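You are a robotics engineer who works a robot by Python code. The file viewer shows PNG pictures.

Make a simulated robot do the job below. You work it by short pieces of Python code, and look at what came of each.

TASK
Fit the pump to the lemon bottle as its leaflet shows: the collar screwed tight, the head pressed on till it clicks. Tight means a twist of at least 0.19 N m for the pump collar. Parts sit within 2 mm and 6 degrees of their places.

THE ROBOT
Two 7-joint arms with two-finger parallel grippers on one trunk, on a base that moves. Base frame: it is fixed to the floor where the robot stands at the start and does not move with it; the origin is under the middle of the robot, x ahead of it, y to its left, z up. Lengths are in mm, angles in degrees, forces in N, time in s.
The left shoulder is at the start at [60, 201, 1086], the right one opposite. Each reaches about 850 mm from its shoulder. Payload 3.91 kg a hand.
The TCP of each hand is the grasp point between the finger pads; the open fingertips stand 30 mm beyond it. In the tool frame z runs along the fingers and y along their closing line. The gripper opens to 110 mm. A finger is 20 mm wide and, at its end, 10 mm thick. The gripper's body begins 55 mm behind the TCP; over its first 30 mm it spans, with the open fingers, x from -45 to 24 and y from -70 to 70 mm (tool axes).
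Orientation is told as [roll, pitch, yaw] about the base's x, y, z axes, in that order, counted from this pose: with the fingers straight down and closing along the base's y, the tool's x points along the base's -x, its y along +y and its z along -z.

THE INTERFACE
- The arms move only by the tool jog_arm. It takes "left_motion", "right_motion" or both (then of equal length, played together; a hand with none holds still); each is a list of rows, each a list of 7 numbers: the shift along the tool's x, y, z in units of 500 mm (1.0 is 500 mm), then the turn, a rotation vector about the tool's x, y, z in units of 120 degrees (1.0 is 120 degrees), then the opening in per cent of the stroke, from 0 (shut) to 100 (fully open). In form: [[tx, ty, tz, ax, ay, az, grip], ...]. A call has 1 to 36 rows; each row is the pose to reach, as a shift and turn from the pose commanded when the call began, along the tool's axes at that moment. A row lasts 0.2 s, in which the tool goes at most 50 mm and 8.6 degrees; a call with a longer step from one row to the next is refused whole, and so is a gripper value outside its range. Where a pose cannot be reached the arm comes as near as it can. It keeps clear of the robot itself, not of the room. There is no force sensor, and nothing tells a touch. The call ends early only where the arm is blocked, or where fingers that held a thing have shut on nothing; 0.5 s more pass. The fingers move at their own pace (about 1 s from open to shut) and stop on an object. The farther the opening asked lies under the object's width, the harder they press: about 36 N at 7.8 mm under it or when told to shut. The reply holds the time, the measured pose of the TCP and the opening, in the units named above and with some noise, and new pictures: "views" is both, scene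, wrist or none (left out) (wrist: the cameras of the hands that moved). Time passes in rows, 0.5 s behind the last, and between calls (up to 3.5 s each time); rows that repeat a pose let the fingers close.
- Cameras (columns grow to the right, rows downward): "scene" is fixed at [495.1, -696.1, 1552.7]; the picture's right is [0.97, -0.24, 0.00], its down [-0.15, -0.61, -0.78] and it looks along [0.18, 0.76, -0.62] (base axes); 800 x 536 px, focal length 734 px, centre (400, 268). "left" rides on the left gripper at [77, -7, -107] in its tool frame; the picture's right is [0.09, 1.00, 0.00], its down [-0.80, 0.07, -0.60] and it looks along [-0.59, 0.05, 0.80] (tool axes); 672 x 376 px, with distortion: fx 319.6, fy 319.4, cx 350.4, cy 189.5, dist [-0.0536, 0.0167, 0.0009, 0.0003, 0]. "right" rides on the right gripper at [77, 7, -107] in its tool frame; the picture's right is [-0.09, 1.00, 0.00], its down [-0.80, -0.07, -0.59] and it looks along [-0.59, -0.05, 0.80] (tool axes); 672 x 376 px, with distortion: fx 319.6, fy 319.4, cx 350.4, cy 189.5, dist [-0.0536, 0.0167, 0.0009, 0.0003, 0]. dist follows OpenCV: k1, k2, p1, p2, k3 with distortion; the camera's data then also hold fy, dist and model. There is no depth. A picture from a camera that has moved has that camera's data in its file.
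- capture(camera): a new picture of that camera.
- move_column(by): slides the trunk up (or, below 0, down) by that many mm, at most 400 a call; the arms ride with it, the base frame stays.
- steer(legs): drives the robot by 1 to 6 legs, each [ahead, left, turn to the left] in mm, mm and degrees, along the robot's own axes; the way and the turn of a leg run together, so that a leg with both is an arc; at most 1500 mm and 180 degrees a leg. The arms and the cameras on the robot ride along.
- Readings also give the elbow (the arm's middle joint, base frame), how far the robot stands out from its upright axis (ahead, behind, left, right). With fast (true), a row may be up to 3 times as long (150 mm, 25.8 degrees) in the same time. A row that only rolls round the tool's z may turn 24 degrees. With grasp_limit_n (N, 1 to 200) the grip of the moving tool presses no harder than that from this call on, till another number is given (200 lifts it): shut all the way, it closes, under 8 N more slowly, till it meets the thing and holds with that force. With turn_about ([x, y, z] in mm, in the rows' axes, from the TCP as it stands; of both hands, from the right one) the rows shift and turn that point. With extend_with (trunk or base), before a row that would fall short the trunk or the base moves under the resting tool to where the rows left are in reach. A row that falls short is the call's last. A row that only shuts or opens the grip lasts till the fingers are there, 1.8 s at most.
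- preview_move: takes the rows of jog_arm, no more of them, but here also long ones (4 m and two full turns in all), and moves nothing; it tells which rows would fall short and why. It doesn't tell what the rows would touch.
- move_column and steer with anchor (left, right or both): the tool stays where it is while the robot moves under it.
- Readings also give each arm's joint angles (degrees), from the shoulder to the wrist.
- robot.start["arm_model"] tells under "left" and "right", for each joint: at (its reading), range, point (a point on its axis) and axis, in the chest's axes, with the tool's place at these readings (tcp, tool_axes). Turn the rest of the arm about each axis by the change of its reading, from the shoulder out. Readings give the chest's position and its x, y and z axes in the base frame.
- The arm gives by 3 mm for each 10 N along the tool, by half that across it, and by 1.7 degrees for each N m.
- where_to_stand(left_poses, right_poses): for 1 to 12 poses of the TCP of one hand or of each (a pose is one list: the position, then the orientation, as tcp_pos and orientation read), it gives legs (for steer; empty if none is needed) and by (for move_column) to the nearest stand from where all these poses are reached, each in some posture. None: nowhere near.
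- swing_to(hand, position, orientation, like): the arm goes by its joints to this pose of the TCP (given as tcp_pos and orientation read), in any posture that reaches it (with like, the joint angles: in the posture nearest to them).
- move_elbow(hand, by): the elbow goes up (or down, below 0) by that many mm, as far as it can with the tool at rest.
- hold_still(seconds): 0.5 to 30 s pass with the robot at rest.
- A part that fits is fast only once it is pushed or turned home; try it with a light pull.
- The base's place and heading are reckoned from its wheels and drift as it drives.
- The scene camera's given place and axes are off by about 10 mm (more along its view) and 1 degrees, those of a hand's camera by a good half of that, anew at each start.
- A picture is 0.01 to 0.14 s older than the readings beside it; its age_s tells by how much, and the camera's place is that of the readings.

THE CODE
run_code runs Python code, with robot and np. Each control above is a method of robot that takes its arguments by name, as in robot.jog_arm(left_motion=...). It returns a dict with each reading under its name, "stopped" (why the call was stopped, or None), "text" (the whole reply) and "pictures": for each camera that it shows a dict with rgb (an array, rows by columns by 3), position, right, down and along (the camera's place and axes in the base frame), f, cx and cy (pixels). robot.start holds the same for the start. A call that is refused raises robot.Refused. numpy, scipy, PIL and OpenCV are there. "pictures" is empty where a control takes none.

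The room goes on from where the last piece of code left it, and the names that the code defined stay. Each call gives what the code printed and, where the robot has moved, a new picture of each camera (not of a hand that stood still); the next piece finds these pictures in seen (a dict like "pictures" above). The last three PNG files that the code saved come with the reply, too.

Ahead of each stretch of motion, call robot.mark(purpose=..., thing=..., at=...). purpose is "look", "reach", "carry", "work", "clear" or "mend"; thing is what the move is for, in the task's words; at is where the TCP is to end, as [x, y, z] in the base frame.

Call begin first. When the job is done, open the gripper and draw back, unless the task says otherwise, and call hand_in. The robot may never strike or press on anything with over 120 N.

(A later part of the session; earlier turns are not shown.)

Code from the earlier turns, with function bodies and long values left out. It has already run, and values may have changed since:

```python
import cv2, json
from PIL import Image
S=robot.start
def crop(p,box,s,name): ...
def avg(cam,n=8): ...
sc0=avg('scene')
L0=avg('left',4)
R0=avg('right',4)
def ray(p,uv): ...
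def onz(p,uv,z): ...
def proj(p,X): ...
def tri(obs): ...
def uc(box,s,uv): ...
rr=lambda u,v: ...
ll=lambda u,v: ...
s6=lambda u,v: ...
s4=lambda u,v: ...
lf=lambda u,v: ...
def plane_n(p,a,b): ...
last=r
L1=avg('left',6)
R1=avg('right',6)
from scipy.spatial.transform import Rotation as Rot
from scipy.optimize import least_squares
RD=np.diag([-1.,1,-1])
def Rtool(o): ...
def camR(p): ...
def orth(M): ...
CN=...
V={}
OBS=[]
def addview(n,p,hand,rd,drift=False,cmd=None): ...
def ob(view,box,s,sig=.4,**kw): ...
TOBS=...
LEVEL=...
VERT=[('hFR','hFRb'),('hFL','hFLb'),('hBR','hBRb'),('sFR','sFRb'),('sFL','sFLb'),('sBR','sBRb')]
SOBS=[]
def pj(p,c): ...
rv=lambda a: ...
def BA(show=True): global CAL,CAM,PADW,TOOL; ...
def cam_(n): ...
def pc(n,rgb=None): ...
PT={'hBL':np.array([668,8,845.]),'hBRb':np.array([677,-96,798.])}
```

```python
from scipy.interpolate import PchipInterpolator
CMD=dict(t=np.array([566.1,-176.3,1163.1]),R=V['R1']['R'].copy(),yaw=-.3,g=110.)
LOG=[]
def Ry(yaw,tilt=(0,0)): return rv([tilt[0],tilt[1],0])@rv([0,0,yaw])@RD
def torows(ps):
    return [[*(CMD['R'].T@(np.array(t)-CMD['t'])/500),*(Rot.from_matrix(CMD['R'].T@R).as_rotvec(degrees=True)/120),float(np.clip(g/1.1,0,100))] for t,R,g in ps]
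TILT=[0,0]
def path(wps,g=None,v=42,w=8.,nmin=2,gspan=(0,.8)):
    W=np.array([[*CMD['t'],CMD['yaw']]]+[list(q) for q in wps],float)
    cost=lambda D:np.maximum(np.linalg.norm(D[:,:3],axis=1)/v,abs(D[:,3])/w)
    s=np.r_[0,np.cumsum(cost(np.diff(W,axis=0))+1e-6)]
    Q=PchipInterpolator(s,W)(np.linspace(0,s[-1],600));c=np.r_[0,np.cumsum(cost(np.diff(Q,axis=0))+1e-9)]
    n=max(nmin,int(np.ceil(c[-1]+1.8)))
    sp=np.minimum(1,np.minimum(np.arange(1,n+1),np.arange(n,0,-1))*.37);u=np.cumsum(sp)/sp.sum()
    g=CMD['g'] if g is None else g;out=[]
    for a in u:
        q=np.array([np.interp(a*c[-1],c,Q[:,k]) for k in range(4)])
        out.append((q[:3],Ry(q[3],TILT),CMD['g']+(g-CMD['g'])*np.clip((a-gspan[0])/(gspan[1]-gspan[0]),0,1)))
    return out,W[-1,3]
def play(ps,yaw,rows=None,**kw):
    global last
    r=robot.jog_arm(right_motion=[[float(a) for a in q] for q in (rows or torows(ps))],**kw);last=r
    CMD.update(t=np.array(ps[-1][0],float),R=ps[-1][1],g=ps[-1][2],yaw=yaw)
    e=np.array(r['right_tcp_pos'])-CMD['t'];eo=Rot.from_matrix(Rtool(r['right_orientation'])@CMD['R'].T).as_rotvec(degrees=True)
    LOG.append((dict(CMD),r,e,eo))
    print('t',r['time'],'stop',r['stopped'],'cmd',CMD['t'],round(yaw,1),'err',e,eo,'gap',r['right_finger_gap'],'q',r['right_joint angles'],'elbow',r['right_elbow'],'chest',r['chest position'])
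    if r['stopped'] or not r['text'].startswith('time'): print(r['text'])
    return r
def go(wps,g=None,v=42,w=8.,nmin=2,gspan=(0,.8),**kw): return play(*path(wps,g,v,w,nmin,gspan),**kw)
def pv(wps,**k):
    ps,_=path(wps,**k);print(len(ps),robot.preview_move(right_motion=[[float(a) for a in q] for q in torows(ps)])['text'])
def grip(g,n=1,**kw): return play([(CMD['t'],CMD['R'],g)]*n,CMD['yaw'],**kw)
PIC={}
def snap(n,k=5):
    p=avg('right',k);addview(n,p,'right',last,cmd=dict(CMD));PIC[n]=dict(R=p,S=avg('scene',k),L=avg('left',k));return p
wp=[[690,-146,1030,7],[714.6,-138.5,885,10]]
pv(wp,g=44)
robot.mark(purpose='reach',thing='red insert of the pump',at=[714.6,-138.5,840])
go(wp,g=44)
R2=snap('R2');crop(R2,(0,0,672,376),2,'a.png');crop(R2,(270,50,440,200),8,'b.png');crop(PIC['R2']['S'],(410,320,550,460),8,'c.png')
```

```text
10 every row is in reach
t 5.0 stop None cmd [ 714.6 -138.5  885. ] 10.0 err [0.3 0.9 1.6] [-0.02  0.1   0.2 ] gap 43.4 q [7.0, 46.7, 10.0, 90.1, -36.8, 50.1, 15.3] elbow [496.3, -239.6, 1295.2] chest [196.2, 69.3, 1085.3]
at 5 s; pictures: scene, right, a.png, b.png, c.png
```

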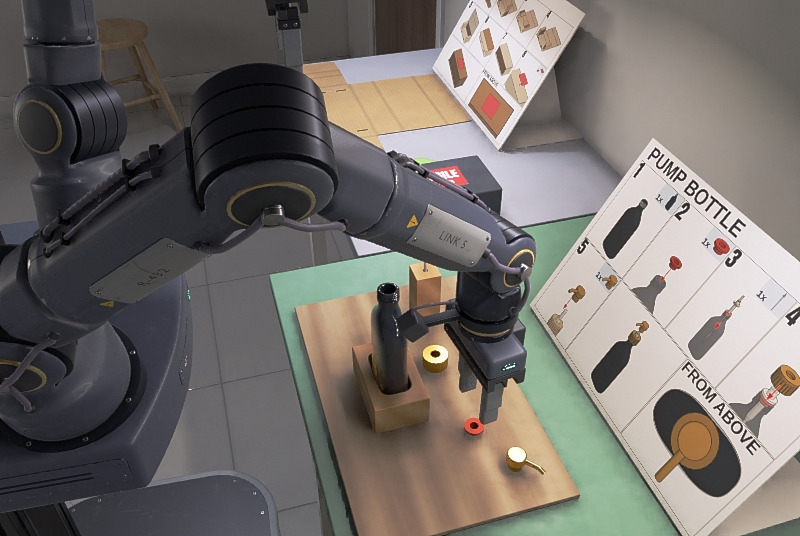

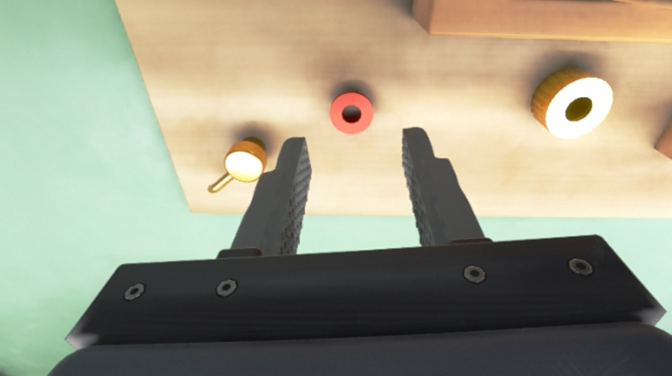

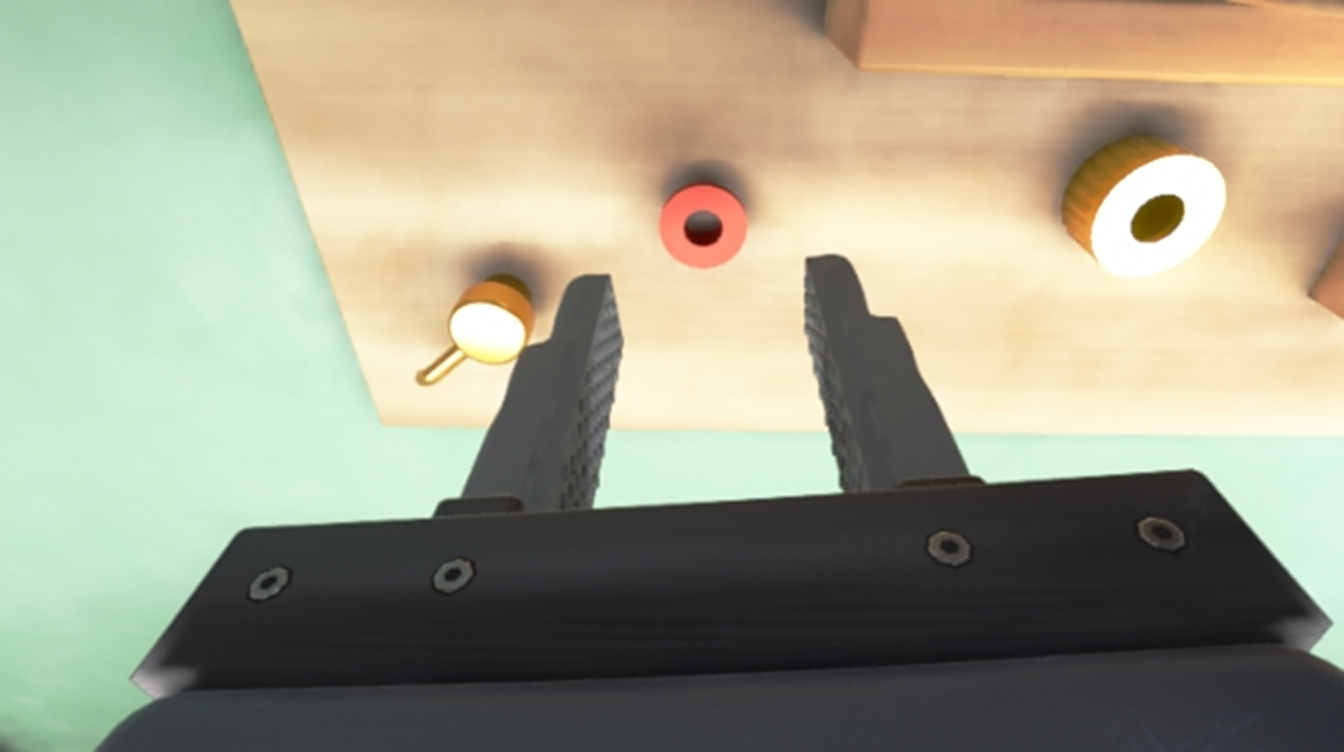

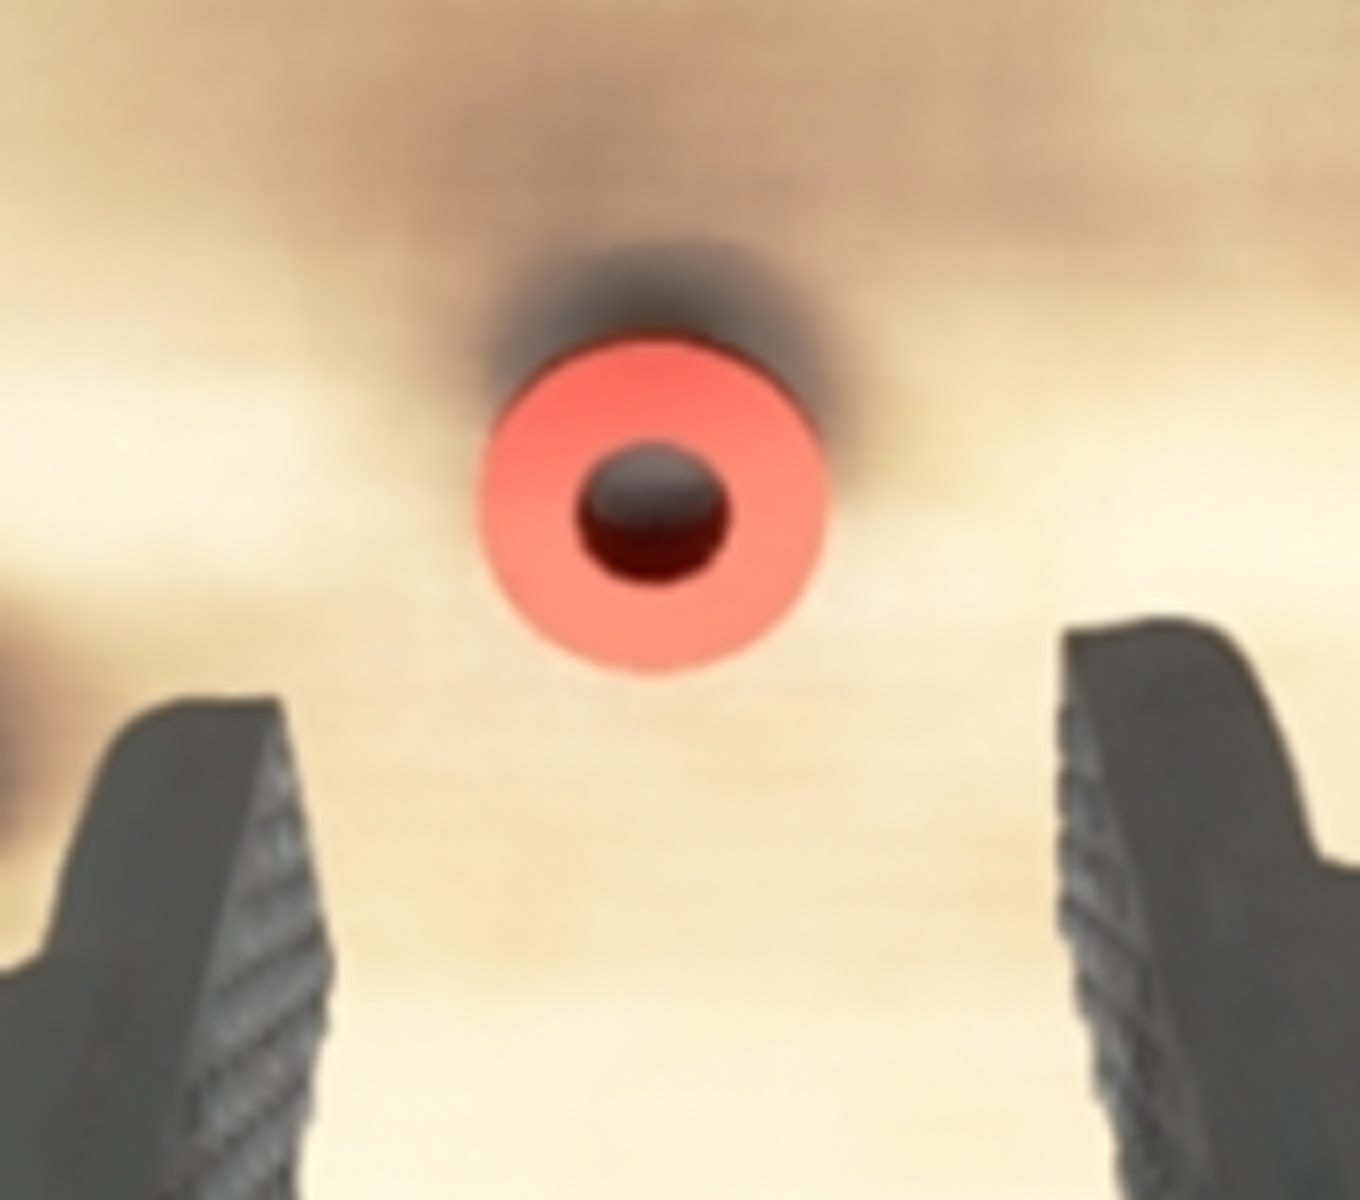

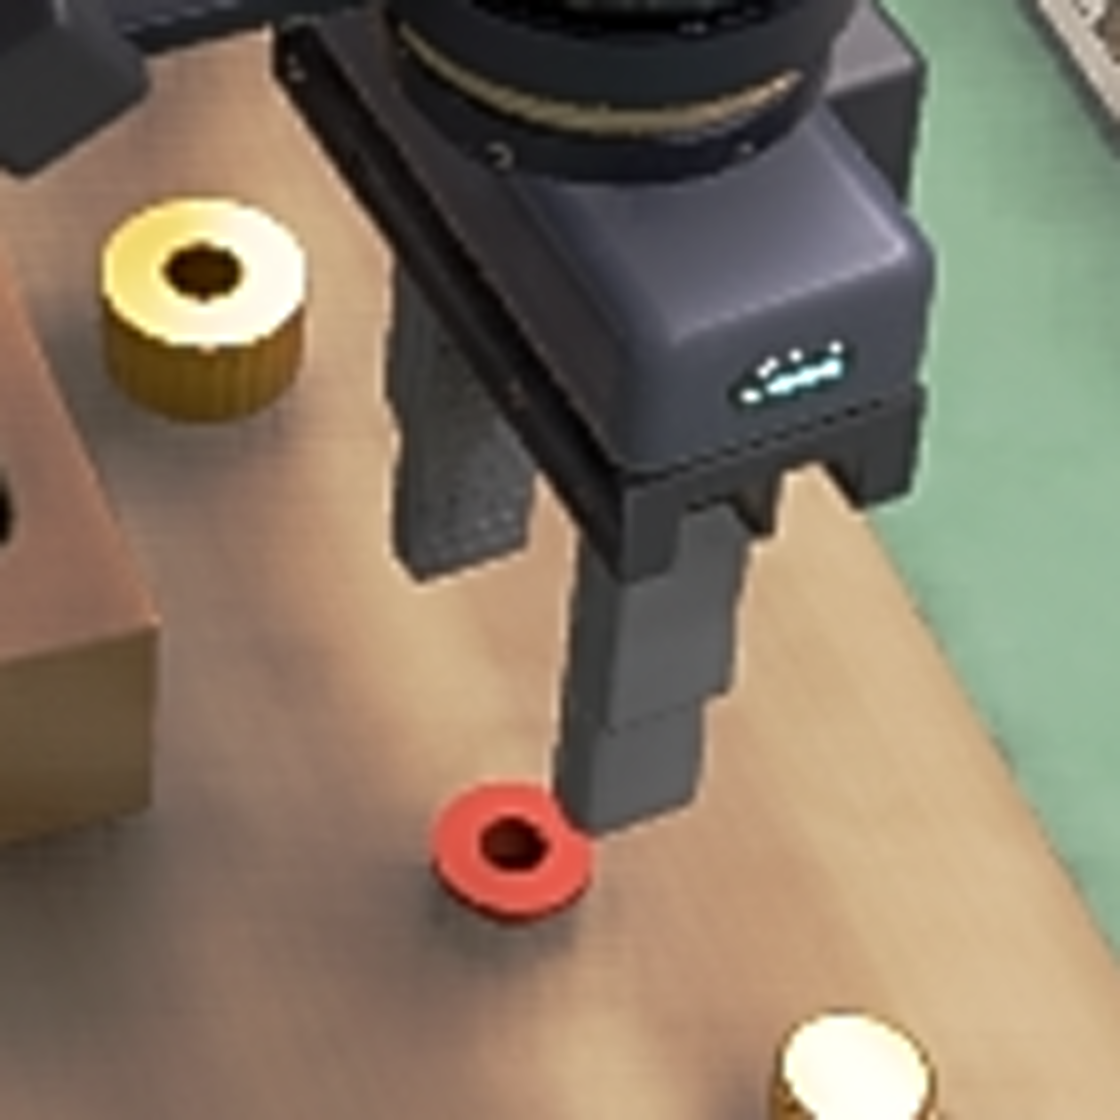

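```python
ob('R2',(270,50),8,sig=.25,red=(653,513))
ob('R2',(0,0),2,sig=.5,collar=(1157,218),head=(488,332),bBR=(382,424),hBR=(859,69),hBRb=(825,33),sFRb=(1309,295))
TOBS+=[('right',[10,-21.8,30],uc((270,50),8,(281,697))),('right',[-10,-21.8,30],uc((270,50),8,(335,962))),('right',[10,21.8,30],uc((270,50),8,(1062,631)))]
SOBS+=[('R2','S',np.array([9.5,21.8,30]),uc((410,320),8,(419,581))),('R2','S',np.array([-9.5,21.8,30]),uc((410,320),8,(528,545)))]
BA()
p=pc('R2');z=PT['red'][2]
def wid(p,box,s,a,b,z): return np.linalg.norm(onz(p,uc(box,s,a),z)-onz(p,uc(box,s,b),z))
print('red od,id',wid(p,(270,50),8,(475,505),(831,505),z),wid(p,(270,50),8,(575,513),(732,513),z))
X=onz(p,uc((270,50),8,(653,338)),z);print((proj(p,[X,X-[0,0,3]])-[270,50]+.5)*8)
X=onz(p,uc((270,50),8,(653,586)),z);print((proj(p,[X,X-[0,0,10]])-[270,50]+.5)*8)
print(V['R2']['t'],last['right_tcp_pos'])
crop(R2,(510,50,640,150),9,'a.png');crop(R2,(190,120,290,210),10,'b.png');crop(PIC['R2']['L'],(0,20,250,200),5,'c.png')
```

```text
cost 354.8875772898345 dof 137
R [-2.54 -2.45  3.84 -0.08  0.    0.25] [0.36 0.42 0.3  0.12 0.14 0.12]
L [-5.42 -3.78  3.9  -0.11  0.27 -0.33] S [  2.48  -3.89 -10.13   0.03   0.26   1.06] drift [-0.35 -2.07 -0.04 -0.06]
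R0 rms 0.35 [('hFRb', array([-0.2, -1.1]))] (array([ 0.15, -0.03, -0.29, -0.03, -0.01, -0.03]), array([ 371.65, -247.87, 1163.42]))
L0 rms 0.31 [] (array([-0.16, -0.05,  0.02, -0.01,  0.01,  0.02]), array([ 355.51,  123.75, 1195.67]))
R1 rms 0.31 [] (array([ 0.22, -0.34,  0.01, -0.02, -0.  , -0.21]), array([ 566.38, -176.69, 1162.79]))
L1 rms 0.30 [('hFLb', array([1.2, 0. ]))] (array([ 0.35, -0.09, -0.16,  0.01,  0.  , -0.01]), array([ 551.16,  194.51, 1195.  ]))
R2 rms 14.15 [('hBRb', array([-0.1,  1.1])), ('sFRb', array([ 22.6, -47.8]))] (array([-0.6 ,  0.56,  0.49,  0.09,  0.03,  0.21]), array([ 714.29, -137.04,  886.81]))
S rms 0.38 [('hBRb', array([-0.1,  1.1]))] 
bBL [777.47 165.34 804.53] [1.46 1.57 1.35]
bBR [ 807.37 -253.88  804.51] [1.26 0.98 1.34]
bFL [518.39 146.45 804.49] [1.14 1.51 1.35]
bFR [ 549.16 -271.95  804.52] [0.89 0.91 1.35]
collar [694.53 -14.95 825.56] [0.96 1.04 1.32]
hBL [655.33   3.65 848.63] [1.09 1.15 1.23]
hBR [ 662.03 -111.4   848.66] [0.82 0.75 1.22]
hBRb [ 661.78 -111.32  804.61] [0.84 0.76 1.35]
hFL [584.14  -1.4  848.62] [0.84 0.99 1.22]
hFLb [584.18  -1.6  804.64] [0.85 1.   1.35]
hFR [ 592.71 -116.37  848.62] [0.78 0.77 1.22]
hFRb [ 592.83 -116.28  804.7 ] [0.79 0.78 1.35]
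head [ 746.51 -200.32  827.56] [1.04 0.8  1.3 ]
neck [623.21 -56.73 988.79] [0.86 0.9  1.02]
ptop [ 704.52   79.91 1008.53] [1.09 1.22 0.99]
red [ 713.51 -138.59  815.39] [0.95 0.75 1.4 ]
sBL [720.38  99.52 893.92] [1.18 1.33 1.13]
sBR [722.9   63.98 893.9 ] [1.12 1.22 1.13]
sBRb [722.85  64.02 804.56] [1.13 1.23 1.35]
sFL [685.28  96.6  893.86] [1.07 1.25 1.12]
sFLb [685.37  96.53 804.58] [1.08 1.26 1.35]
sFR [688.91  61.45 893.81] [1.03 1.15 1.12]
sFRb [689.19  61.39 804.47] [1.04 1.15 1.35]
sthole [704.67  80.37 894.04] [1.09 1.24 1.13]
red od,id 25.684074628013867 11.346512654863922
[[653.5  338.5 ]
 [653.27 323.96]]
[[653.5  586.5 ]
 [652.81 531.57]]
[ 714.89 -137.6   886.32] [714.9, -137.6, 886.6]
at 5 s; pictures: a.png, b.png, c.png
```

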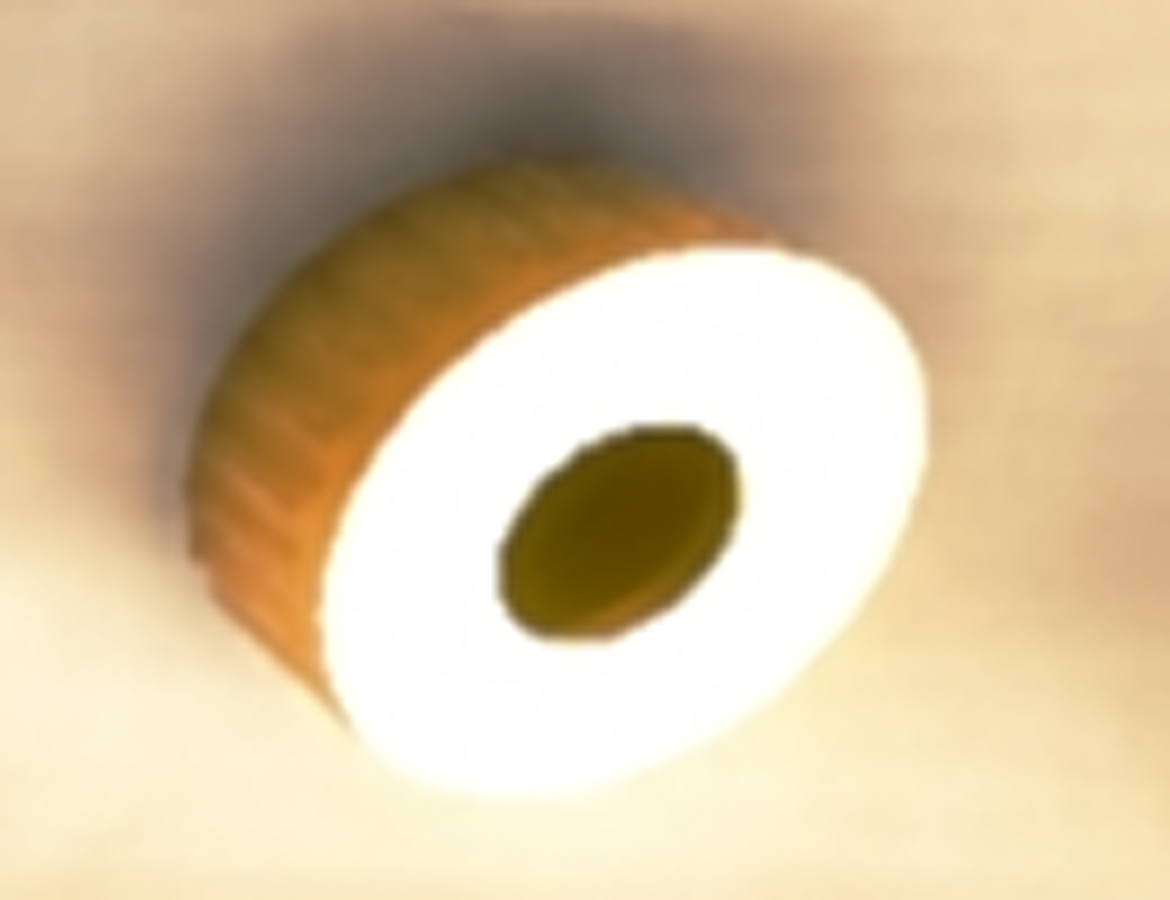

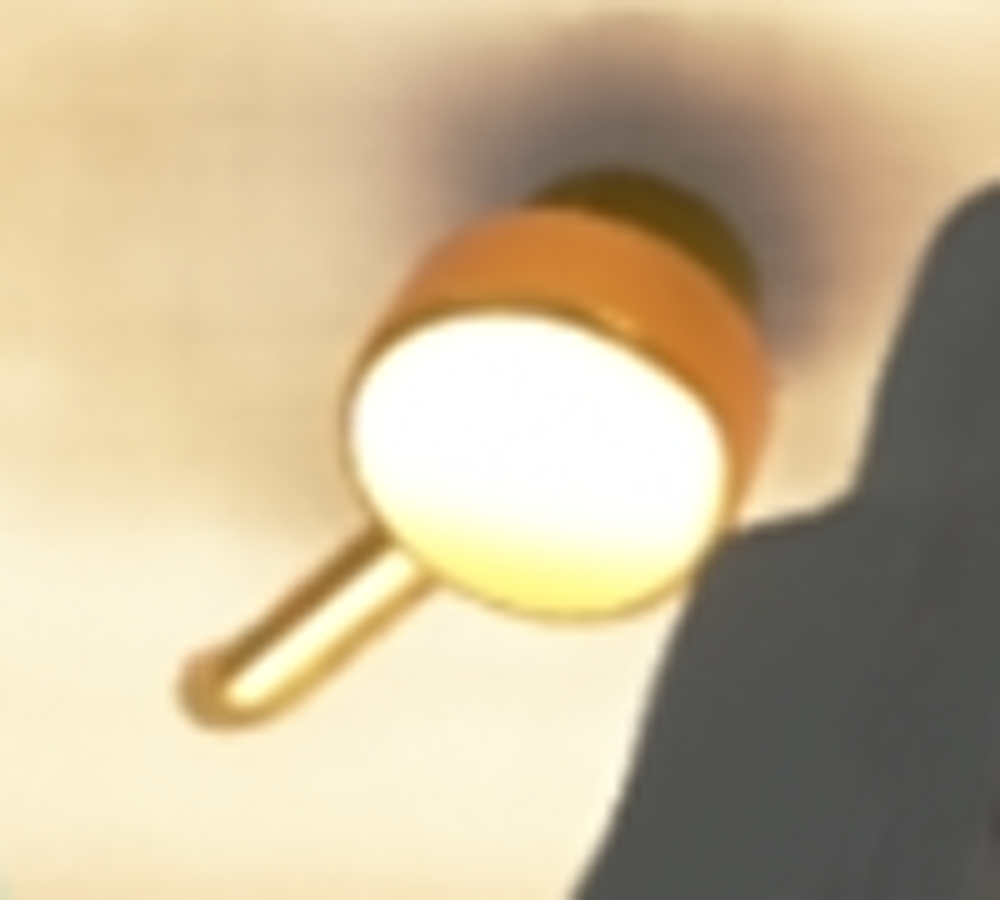

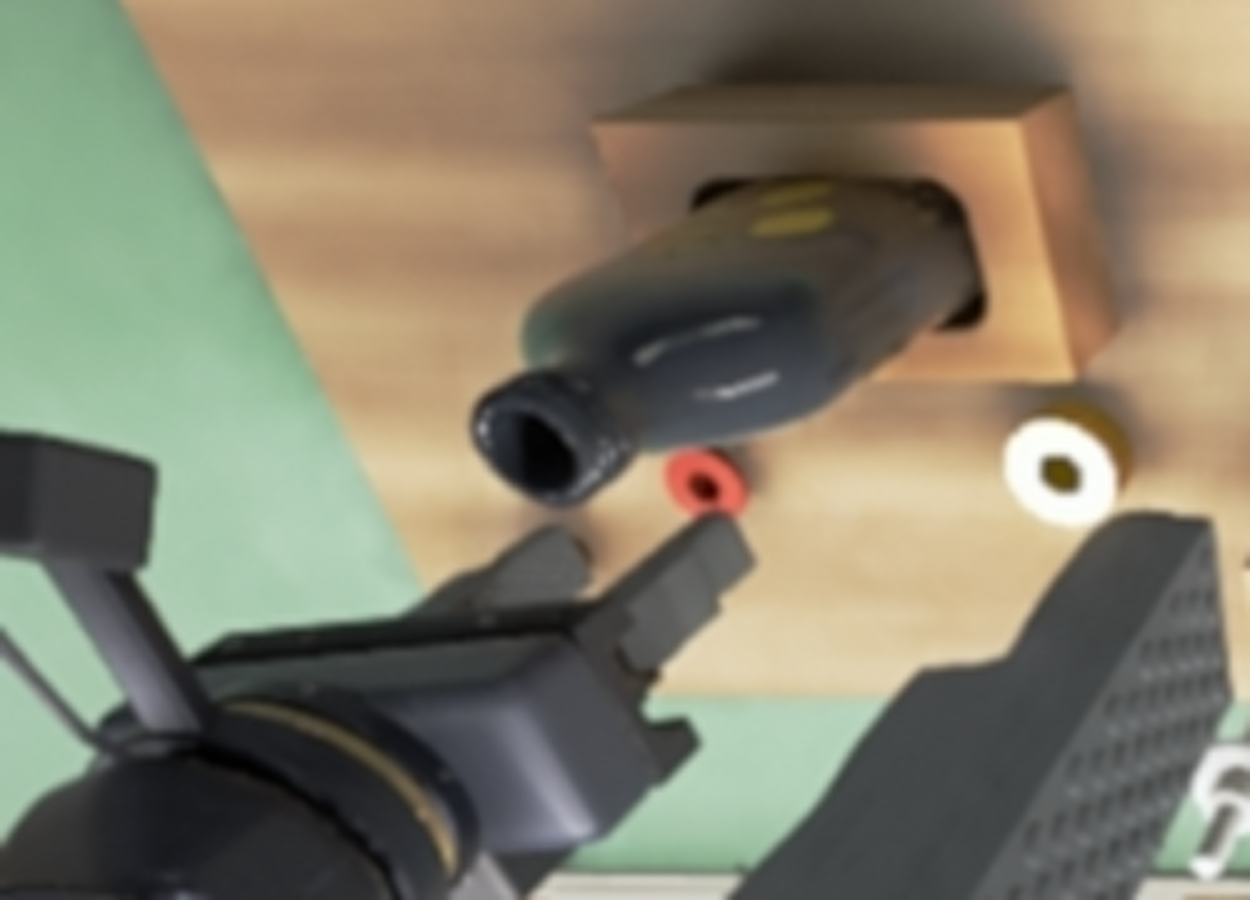

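```python
OBS=[o for o in OBS if not(o[0]=='R2' and o[1] in('sFRb','collar','head'))]
ob('R2',(0,0),2,sig=.5,sBRb=(1309,295));ob('R2',(510,50),9,sig=.3,collar=(620,532));ob('R2',(190,120),10,sig=.4,head=(539,463))
BA(['red','neck','collar','head','ptop','bFL'])
def tgt(view,X): return V[view]['cmd']['t']+np.array(X)-TOOL[view][0]
T=tgt('R2',PT['red']+[0,0,30-4]);print(T)
assert np.linalg.norm(T-[713.8,-140,839.6])<2.5
robot.mark(purpose='reach',thing='red insert of the pump',at=T.tolist())
go([[*T,10]],v=22)
R3=snap('R3');crop(R3,(280,90,440,210),8,'a.png');crop(PIC['R3']['S'],(440,380,510,460),14,'b.png');crop(R3,(0,0,672,376),2,'c.png')
```

```text
cost 57.36276172816941 dof 137
R [-2.41 -1.4   4.19  0.27 -0.1   0.39] [0.34 0.39 0.29 0.11 0.13 0.11]
L [-5.38 -5.61  5.78  0.06  0.2  -0.38] S [  5.3   -4.71 -12.78   0.13   0.25   1.3 ] drift [-0.08 -1.63  0.   -0.06]
R0 rms 0.31 [('hFRb', array([-0.2, -1. ]))] (array([-0.04,  0.26,  0.04,  0.02, -0.01, -0.  ]), array([ 371.94, -246.83, 1163.75]))
L0 rms 0.32 [] (array([ 0.03, -0.33,  0.12, -0.02, -0.01,  0.01]), array([ 355.87,  124.19, 1195.77]))
R1 rms 0.28 [] (array([-0.06,  0.01,  0.37,  0.06,  0.02, -0.03]), array([ 566.09, -176.35, 1163.15]))
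L1 rms 0.26 [('hFLb', array([ 1.1, -0. ]))] (array([ 0.15,  0.14, -0.31,  0.02,  0.02,  0.01]), array([ 550.96,  194.74, 1194.85]))
R2 rms 0.31 [] (array([-0.11, -0.05, -0.15, -0.07, -0.03,  0.01]), array([ 714.78, -137.65,  886.17]))
S rms 0.23 [] 
bFL [517.89 143.04 806.56] [1.05 1.39 1.22]
collar [694.95 -17.2  825.86] [0.86 0.94 1.22]
head [ 746.07 -201.09  828.95] [0.94 0.74 1.19]
neck [622.94 -57.9  989.03] [0.81 0.85 0.98]
ptop [ 703.28   78.51 1009.01] [0.99 1.15 0.95]
red [ 713.21 -139.64  816.95] [0.87 0.69 1.28]
[ 713.04 -140.49  841.78]
t 6.2 stop None cmd [ 713.04 -140.49  841.78] 10.0 err [-0.04  0.59  1.62] [0.08 0.12 0.1 ] gap 43.4 q [7.6, 51.4, 7.8, 90.2, -38.7, 44.7, 16.4] elbow [511.5, -238.0, 1273.0] chest [196.3, 69.3, 1085.3]
at 6 s; pictures: scene, right, a.png, b.png, c.png
```

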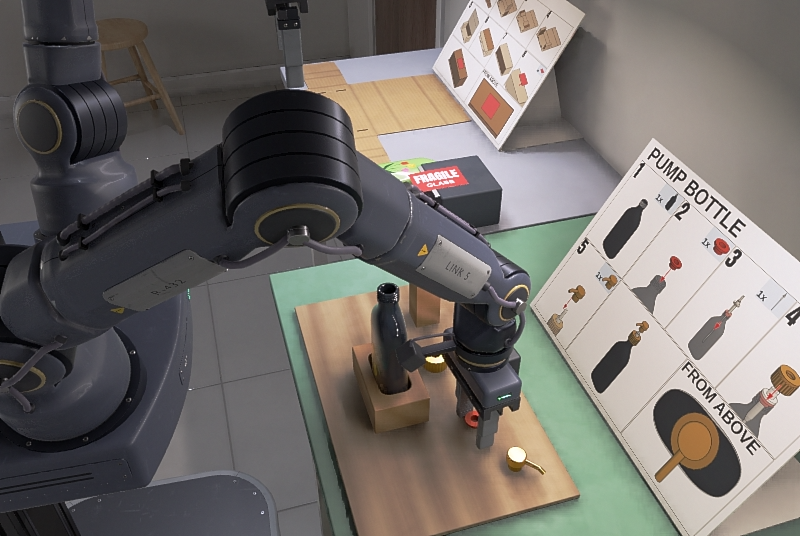

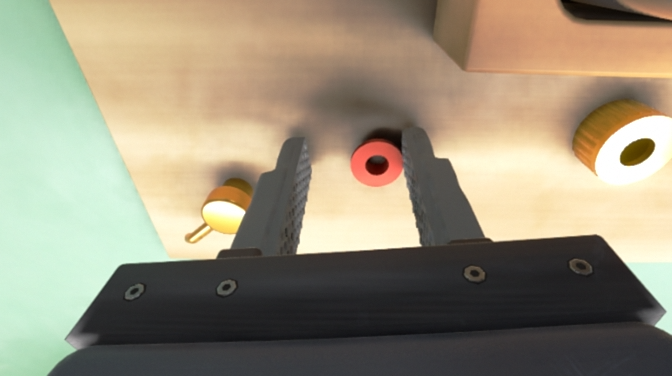

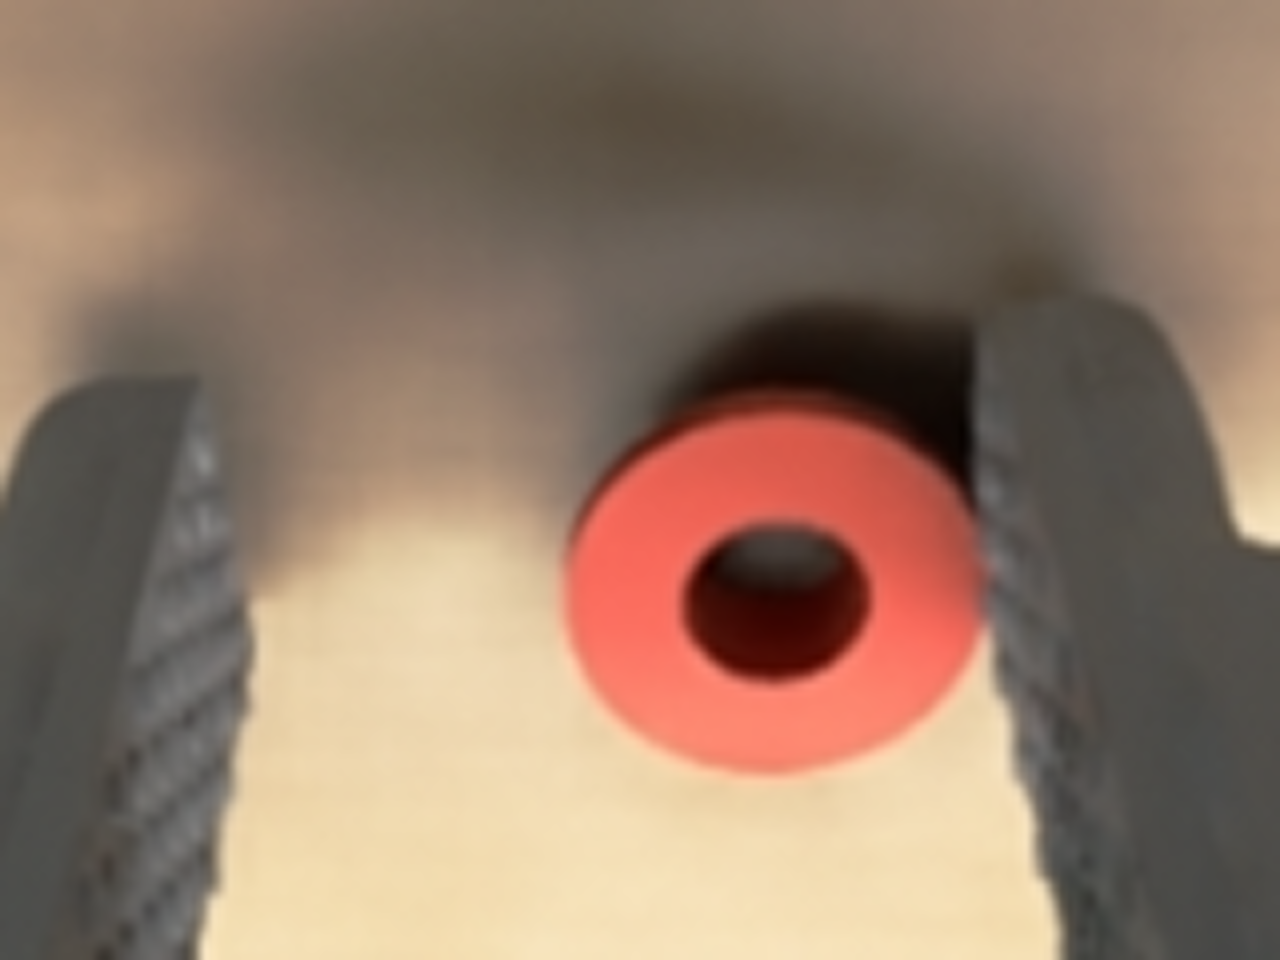

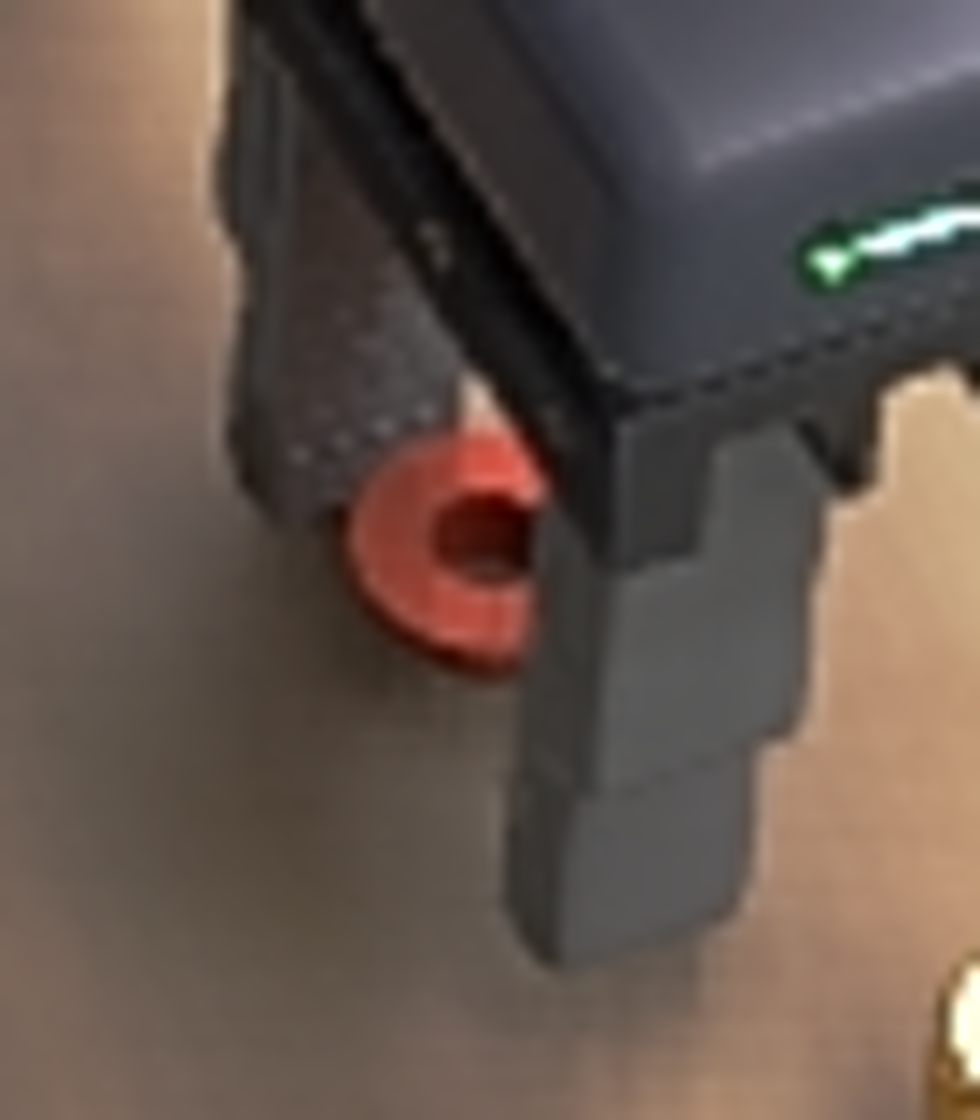

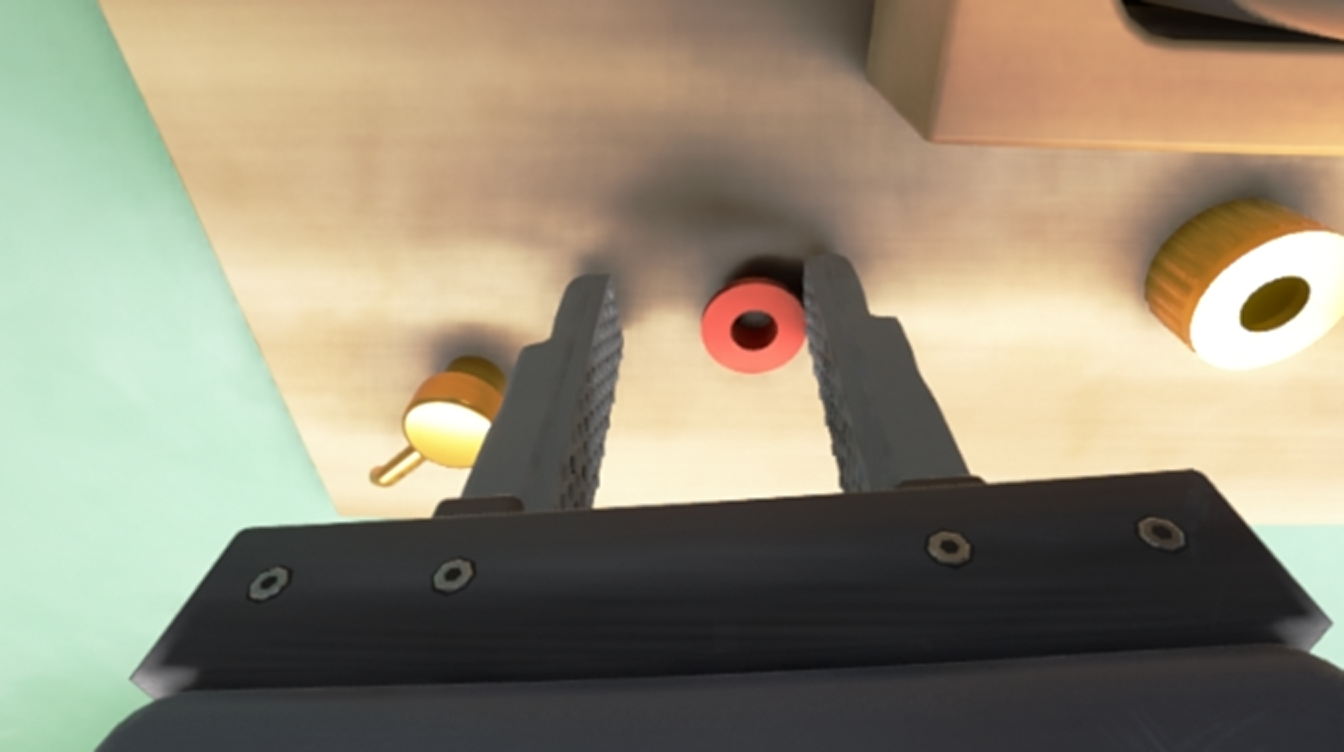

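```python
ob('R3',(0,0),2,sig=.5,collar=(1274.5,303.5),bBR=(339,516),hBR=(932,142),hBRb=(866,78))
ob('R3',(280,90),8,sig=.25,red2=(776,602))
ob('S',(440,380),14,sig=.6,red2=(492,540))
SOBS+=[('R3','S',np.array([9.5,21.8,30]),uc((440,380),14,(280,533)))]
BA(['red','red2','neck','collar','head','ptop','bFL'])
def circ(c,r,n=None,k=72):
    n=np.array([0,0,1.] if n is None else n,float);n/=np.linalg.norm(n);a=np.cross(n,[0,1,0]);a/=np.linalg.norm(a);b=np.cross(n,a)
    t=np.linspace(0,2*np.pi,k,endpoint=False);return np.array(c)+r*(np.outer(np.cos(t),a)+np.outer(np.sin(t),b))
def over(p,box,s,name,sets,gam=1.,rad=2):
    x0,y0,x1,y1=box
    c=cv2.resize(np.ascontiguousarray(p['rgb'][y0:y1,x0:x1]),None,fx=s,fy=s,interpolation=cv2.INTER_CUBIC)
    c=(255*(c/255.)**gam).astype(np.uint8)
    cols=[(0,255,0),(0,120,255),(255,0,255),(0,255,255),(255,255,0),(255,0,0)]
    for i,P in enumerate(sets):
        for u in np.atleast_2d(proj(p,P)): cv2.circle(c,tuple(int(round(a)) for a in (u-[x0,y0]+.5)*s-.5),rad,cols[i%6],-1)
    Image.fromarray(c).save(name)
X=onz(pc('R3'),uc((280,90),8,(776,602)),PT['red'][2]);print(X,TOOL['R3'][1].T@(X-TOOL['R3'][0]))
sets=[circ(X,12.7),circ(X,5.6),circ(X-[0,0,10.5],5.6)]
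over(pc('R3'),(330,120,420,200),12,'a.png',sets);over(pc('S',PIC['R3']['S']['rgb']),(450,395,500,445),18,'b.png',sets);over(pc('L1',PIC['R3']['L']['rgb']),(110,90,180,150),14,'c.png',sets)
```

```text
cost 61.70261992139614 dof 148
R [-2.35 -1.49  4.17  0.24 -0.11  0.37] [0.32 0.36 0.28 0.1  0.12 0.11]
L [-5.5  -5.82  5.48  0.04  0.24 -0.4 ] S [  5.6   -3.86 -12.77   0.12   0.29   1.3 ] drift [ 0.06 -1.58  0.   -0.06]
R0 rms 0.33 [('hFRb', array([-0.2, -1. ]))] (array([-0.06,  0.29,  0.01,  0.02, -0.  ,  0.  ]), array([ 372.04, -246.78, 1163.72]))
L0 rms 0.32 [] (array([ 0.06, -0.35,  0.12, -0.02, -0.01,  0.  ]), array([ 356.04,  124.19, 1195.77]))
R1 rms 0.28 [] (array([-0.06,  0.07,  0.31,  0.06,  0.03, -0.03]), array([ 566.1 , -176.28, 1163.08]))
L1 rms 0.27 [('hFLb', array([ 1.1, -0. ]))] (array([ 0.12,  0.16, -0.31,  0.02,  0.02,  0.01]), array([ 550.93,  194.76, 1194.85]))
R2 rms 0.25 [] (array([-0.19,  0.14, -0.11, -0.07, -0.02,  0.02]), array([ 714.69, -137.46,  886.21]))
R3 rms 0.33 [('hBRb', array([0.9, 0.1]))] (array([ 0.09, -0.29,  0.05,  0.01, -0.02, -0.01]), array([ 712.67, -140.09,  843.09]))
S rms 0.25 [] 
bFL [517.82 143.18 806.77] [0.97 1.21 0.91]
collar [694.76 -17.09 826.07] [0.67 0.79 0.92]
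head [ 745.83 -200.8   829.25] [0.75 0.6  0.93]
neck [622.83 -57.8  989.34] [0.71 0.76 0.86]
ptop [ 703.1    78.55 1009.22] [0.88 1.   0.83]
red [ 712.98 -139.44  817.31] [0.68 0.55 1.03]
red2 [ 717.07 -129.37  817.5 ] [0.96 0.58 1.43]
[ 717.18 -129.35  817.31] [-6.39  9.75 25.77]
at 6 s; pictures: a.png, b.png, c.png
```

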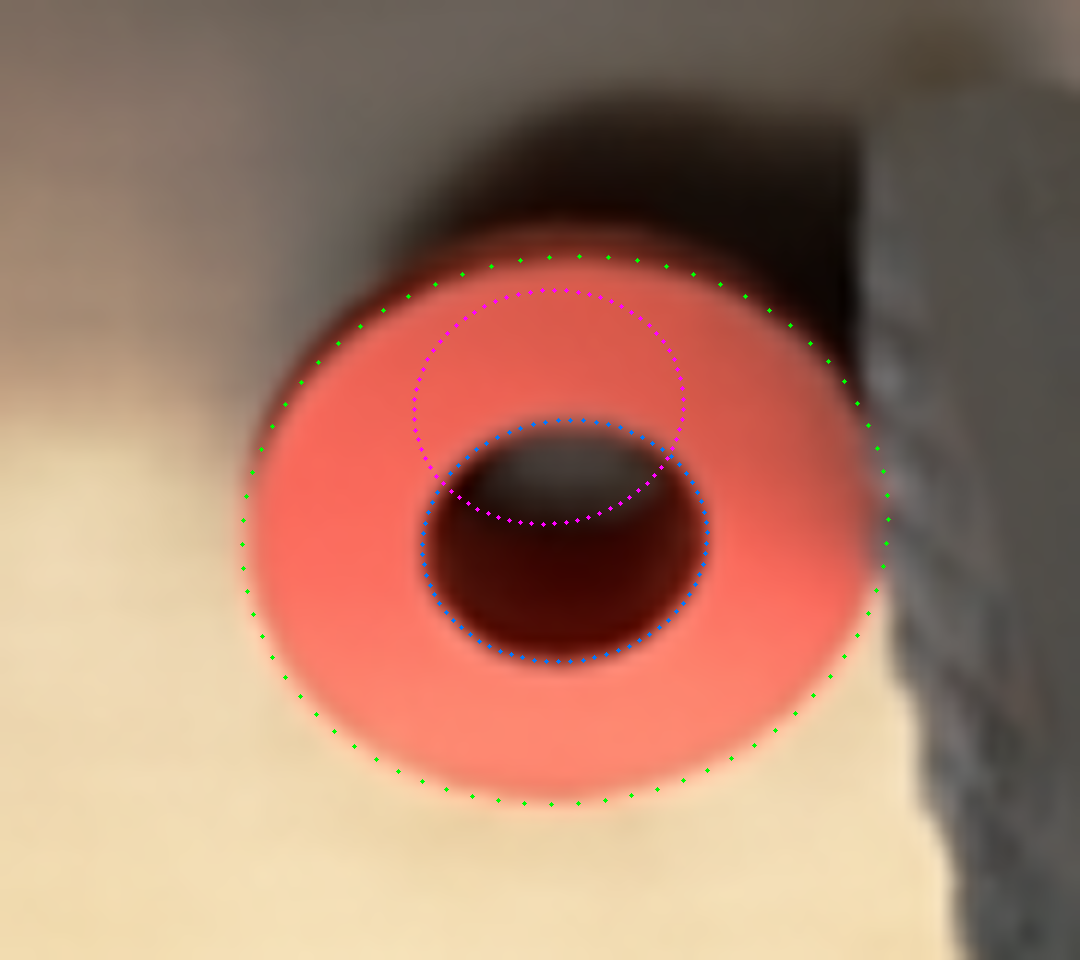

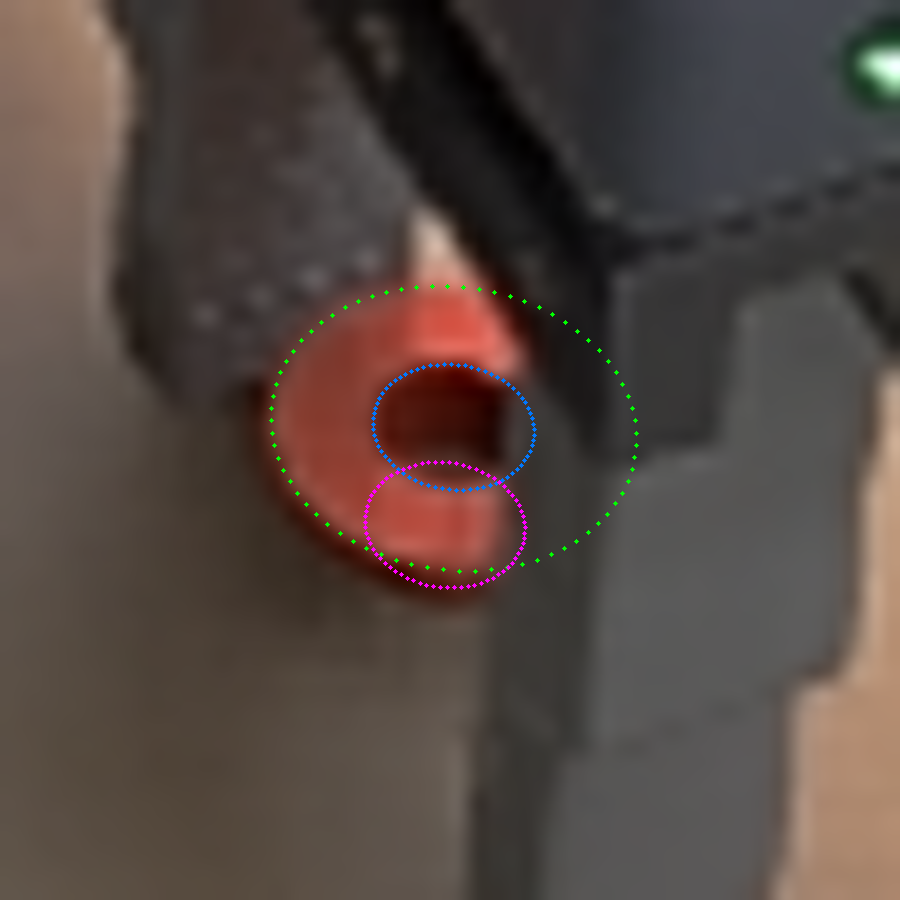

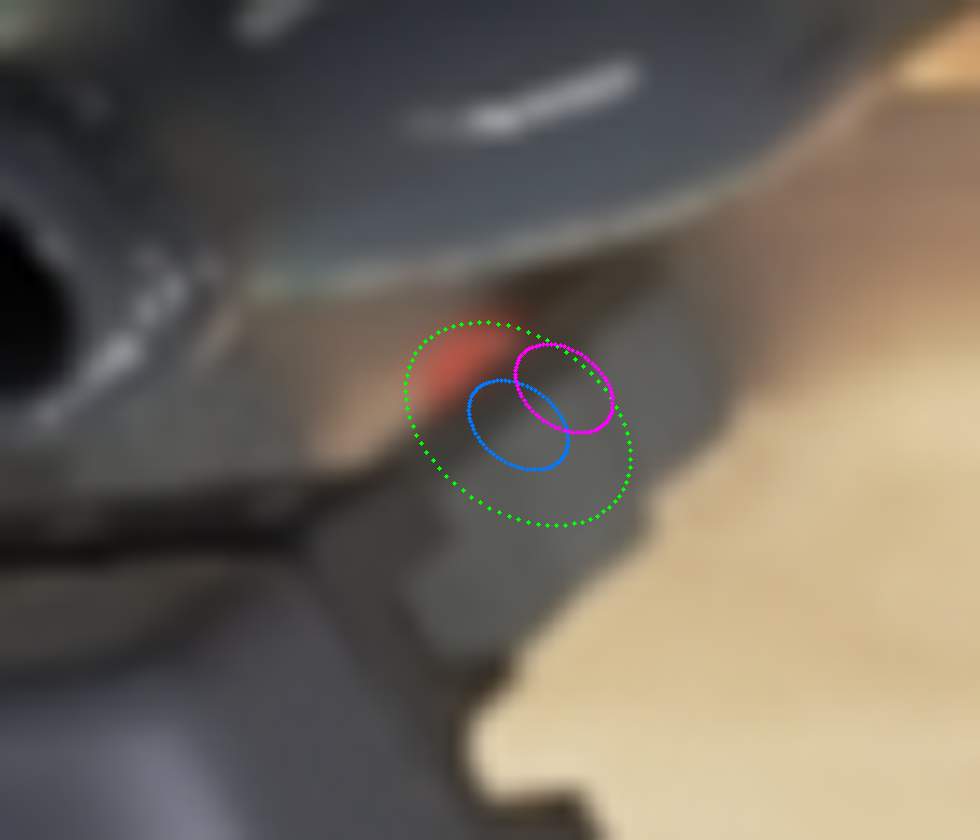

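```python
def pnow(rgb,t=None,R=None):
    p=dict(R0);t=np.zeros(3) if t is None else t;R=np.eye(3) if R is None else R
    p['position']=t+R@CAL['right'][0];p['right'],p['down'],p['along']=(R@CAL['right'][1]).T;p['rgb']=rgb;return p
def redc(rgb):
    a=rgb.astype(float);m=((a[...,0]>150)&(a[...,0]>1.45*a[...,1])).astype(np.uint8);m[:,:300]=0;m[:,420:]=0;m[:110]=0
    c=max(cv2.findContours(m,cv2.RETR_EXTERNAL,cv2.CHAIN_APPROX_NONE)[0],key=len)[:,0]
    P=np.array([onz(pnow(rgb),u,25.8) for u in c]);return (P.max(0)+P.min(0))/2,P.max(0)-P.min(0)
print(redc(R3['rgb']))
T=tgt('R3',X+[0,0,26]);print(T)
robot.mark(purpose='reach',thing='red insert of the pump',at=T.tolist())
go([[*T,10]],v=22)
R4=snap('R4');c,d=redc(R4['rgb']);print(c,d)
if np.hypot(*c[:2])<1.5:
    grip(0,grasp_limit_n=15)
    R5=snap('R5');print(redc(R5['rgb']));crop(R5,(280,90,440,210),8,'b.png')
crop(R4,(280,90,440,210),8,'a.png')
```

```text
(array([-6.46,  9.46, 25.8 ]), array([24.91, 24.56,  0.  ]))
[ 717.55 -129.74  842.  ]
t 7.2 stop None cmd [ 717.55 -129.74  842.  ] 10.0 err [-0.85  0.14  2.8 ] [-0.02  0.1   0.2 ] gap 43.4 q [6.3, 52.3, 7.8, 89.1, -38.5, 45.4, 17.2] elbow [520.5, -230.8, 1268.4] chest [196.3, 69.4, 1085.3]
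[-2.21  3.16 25.8 ] [24.72 25.19  0.  ]
at 7 s; pictures: scene, right, a.png
```

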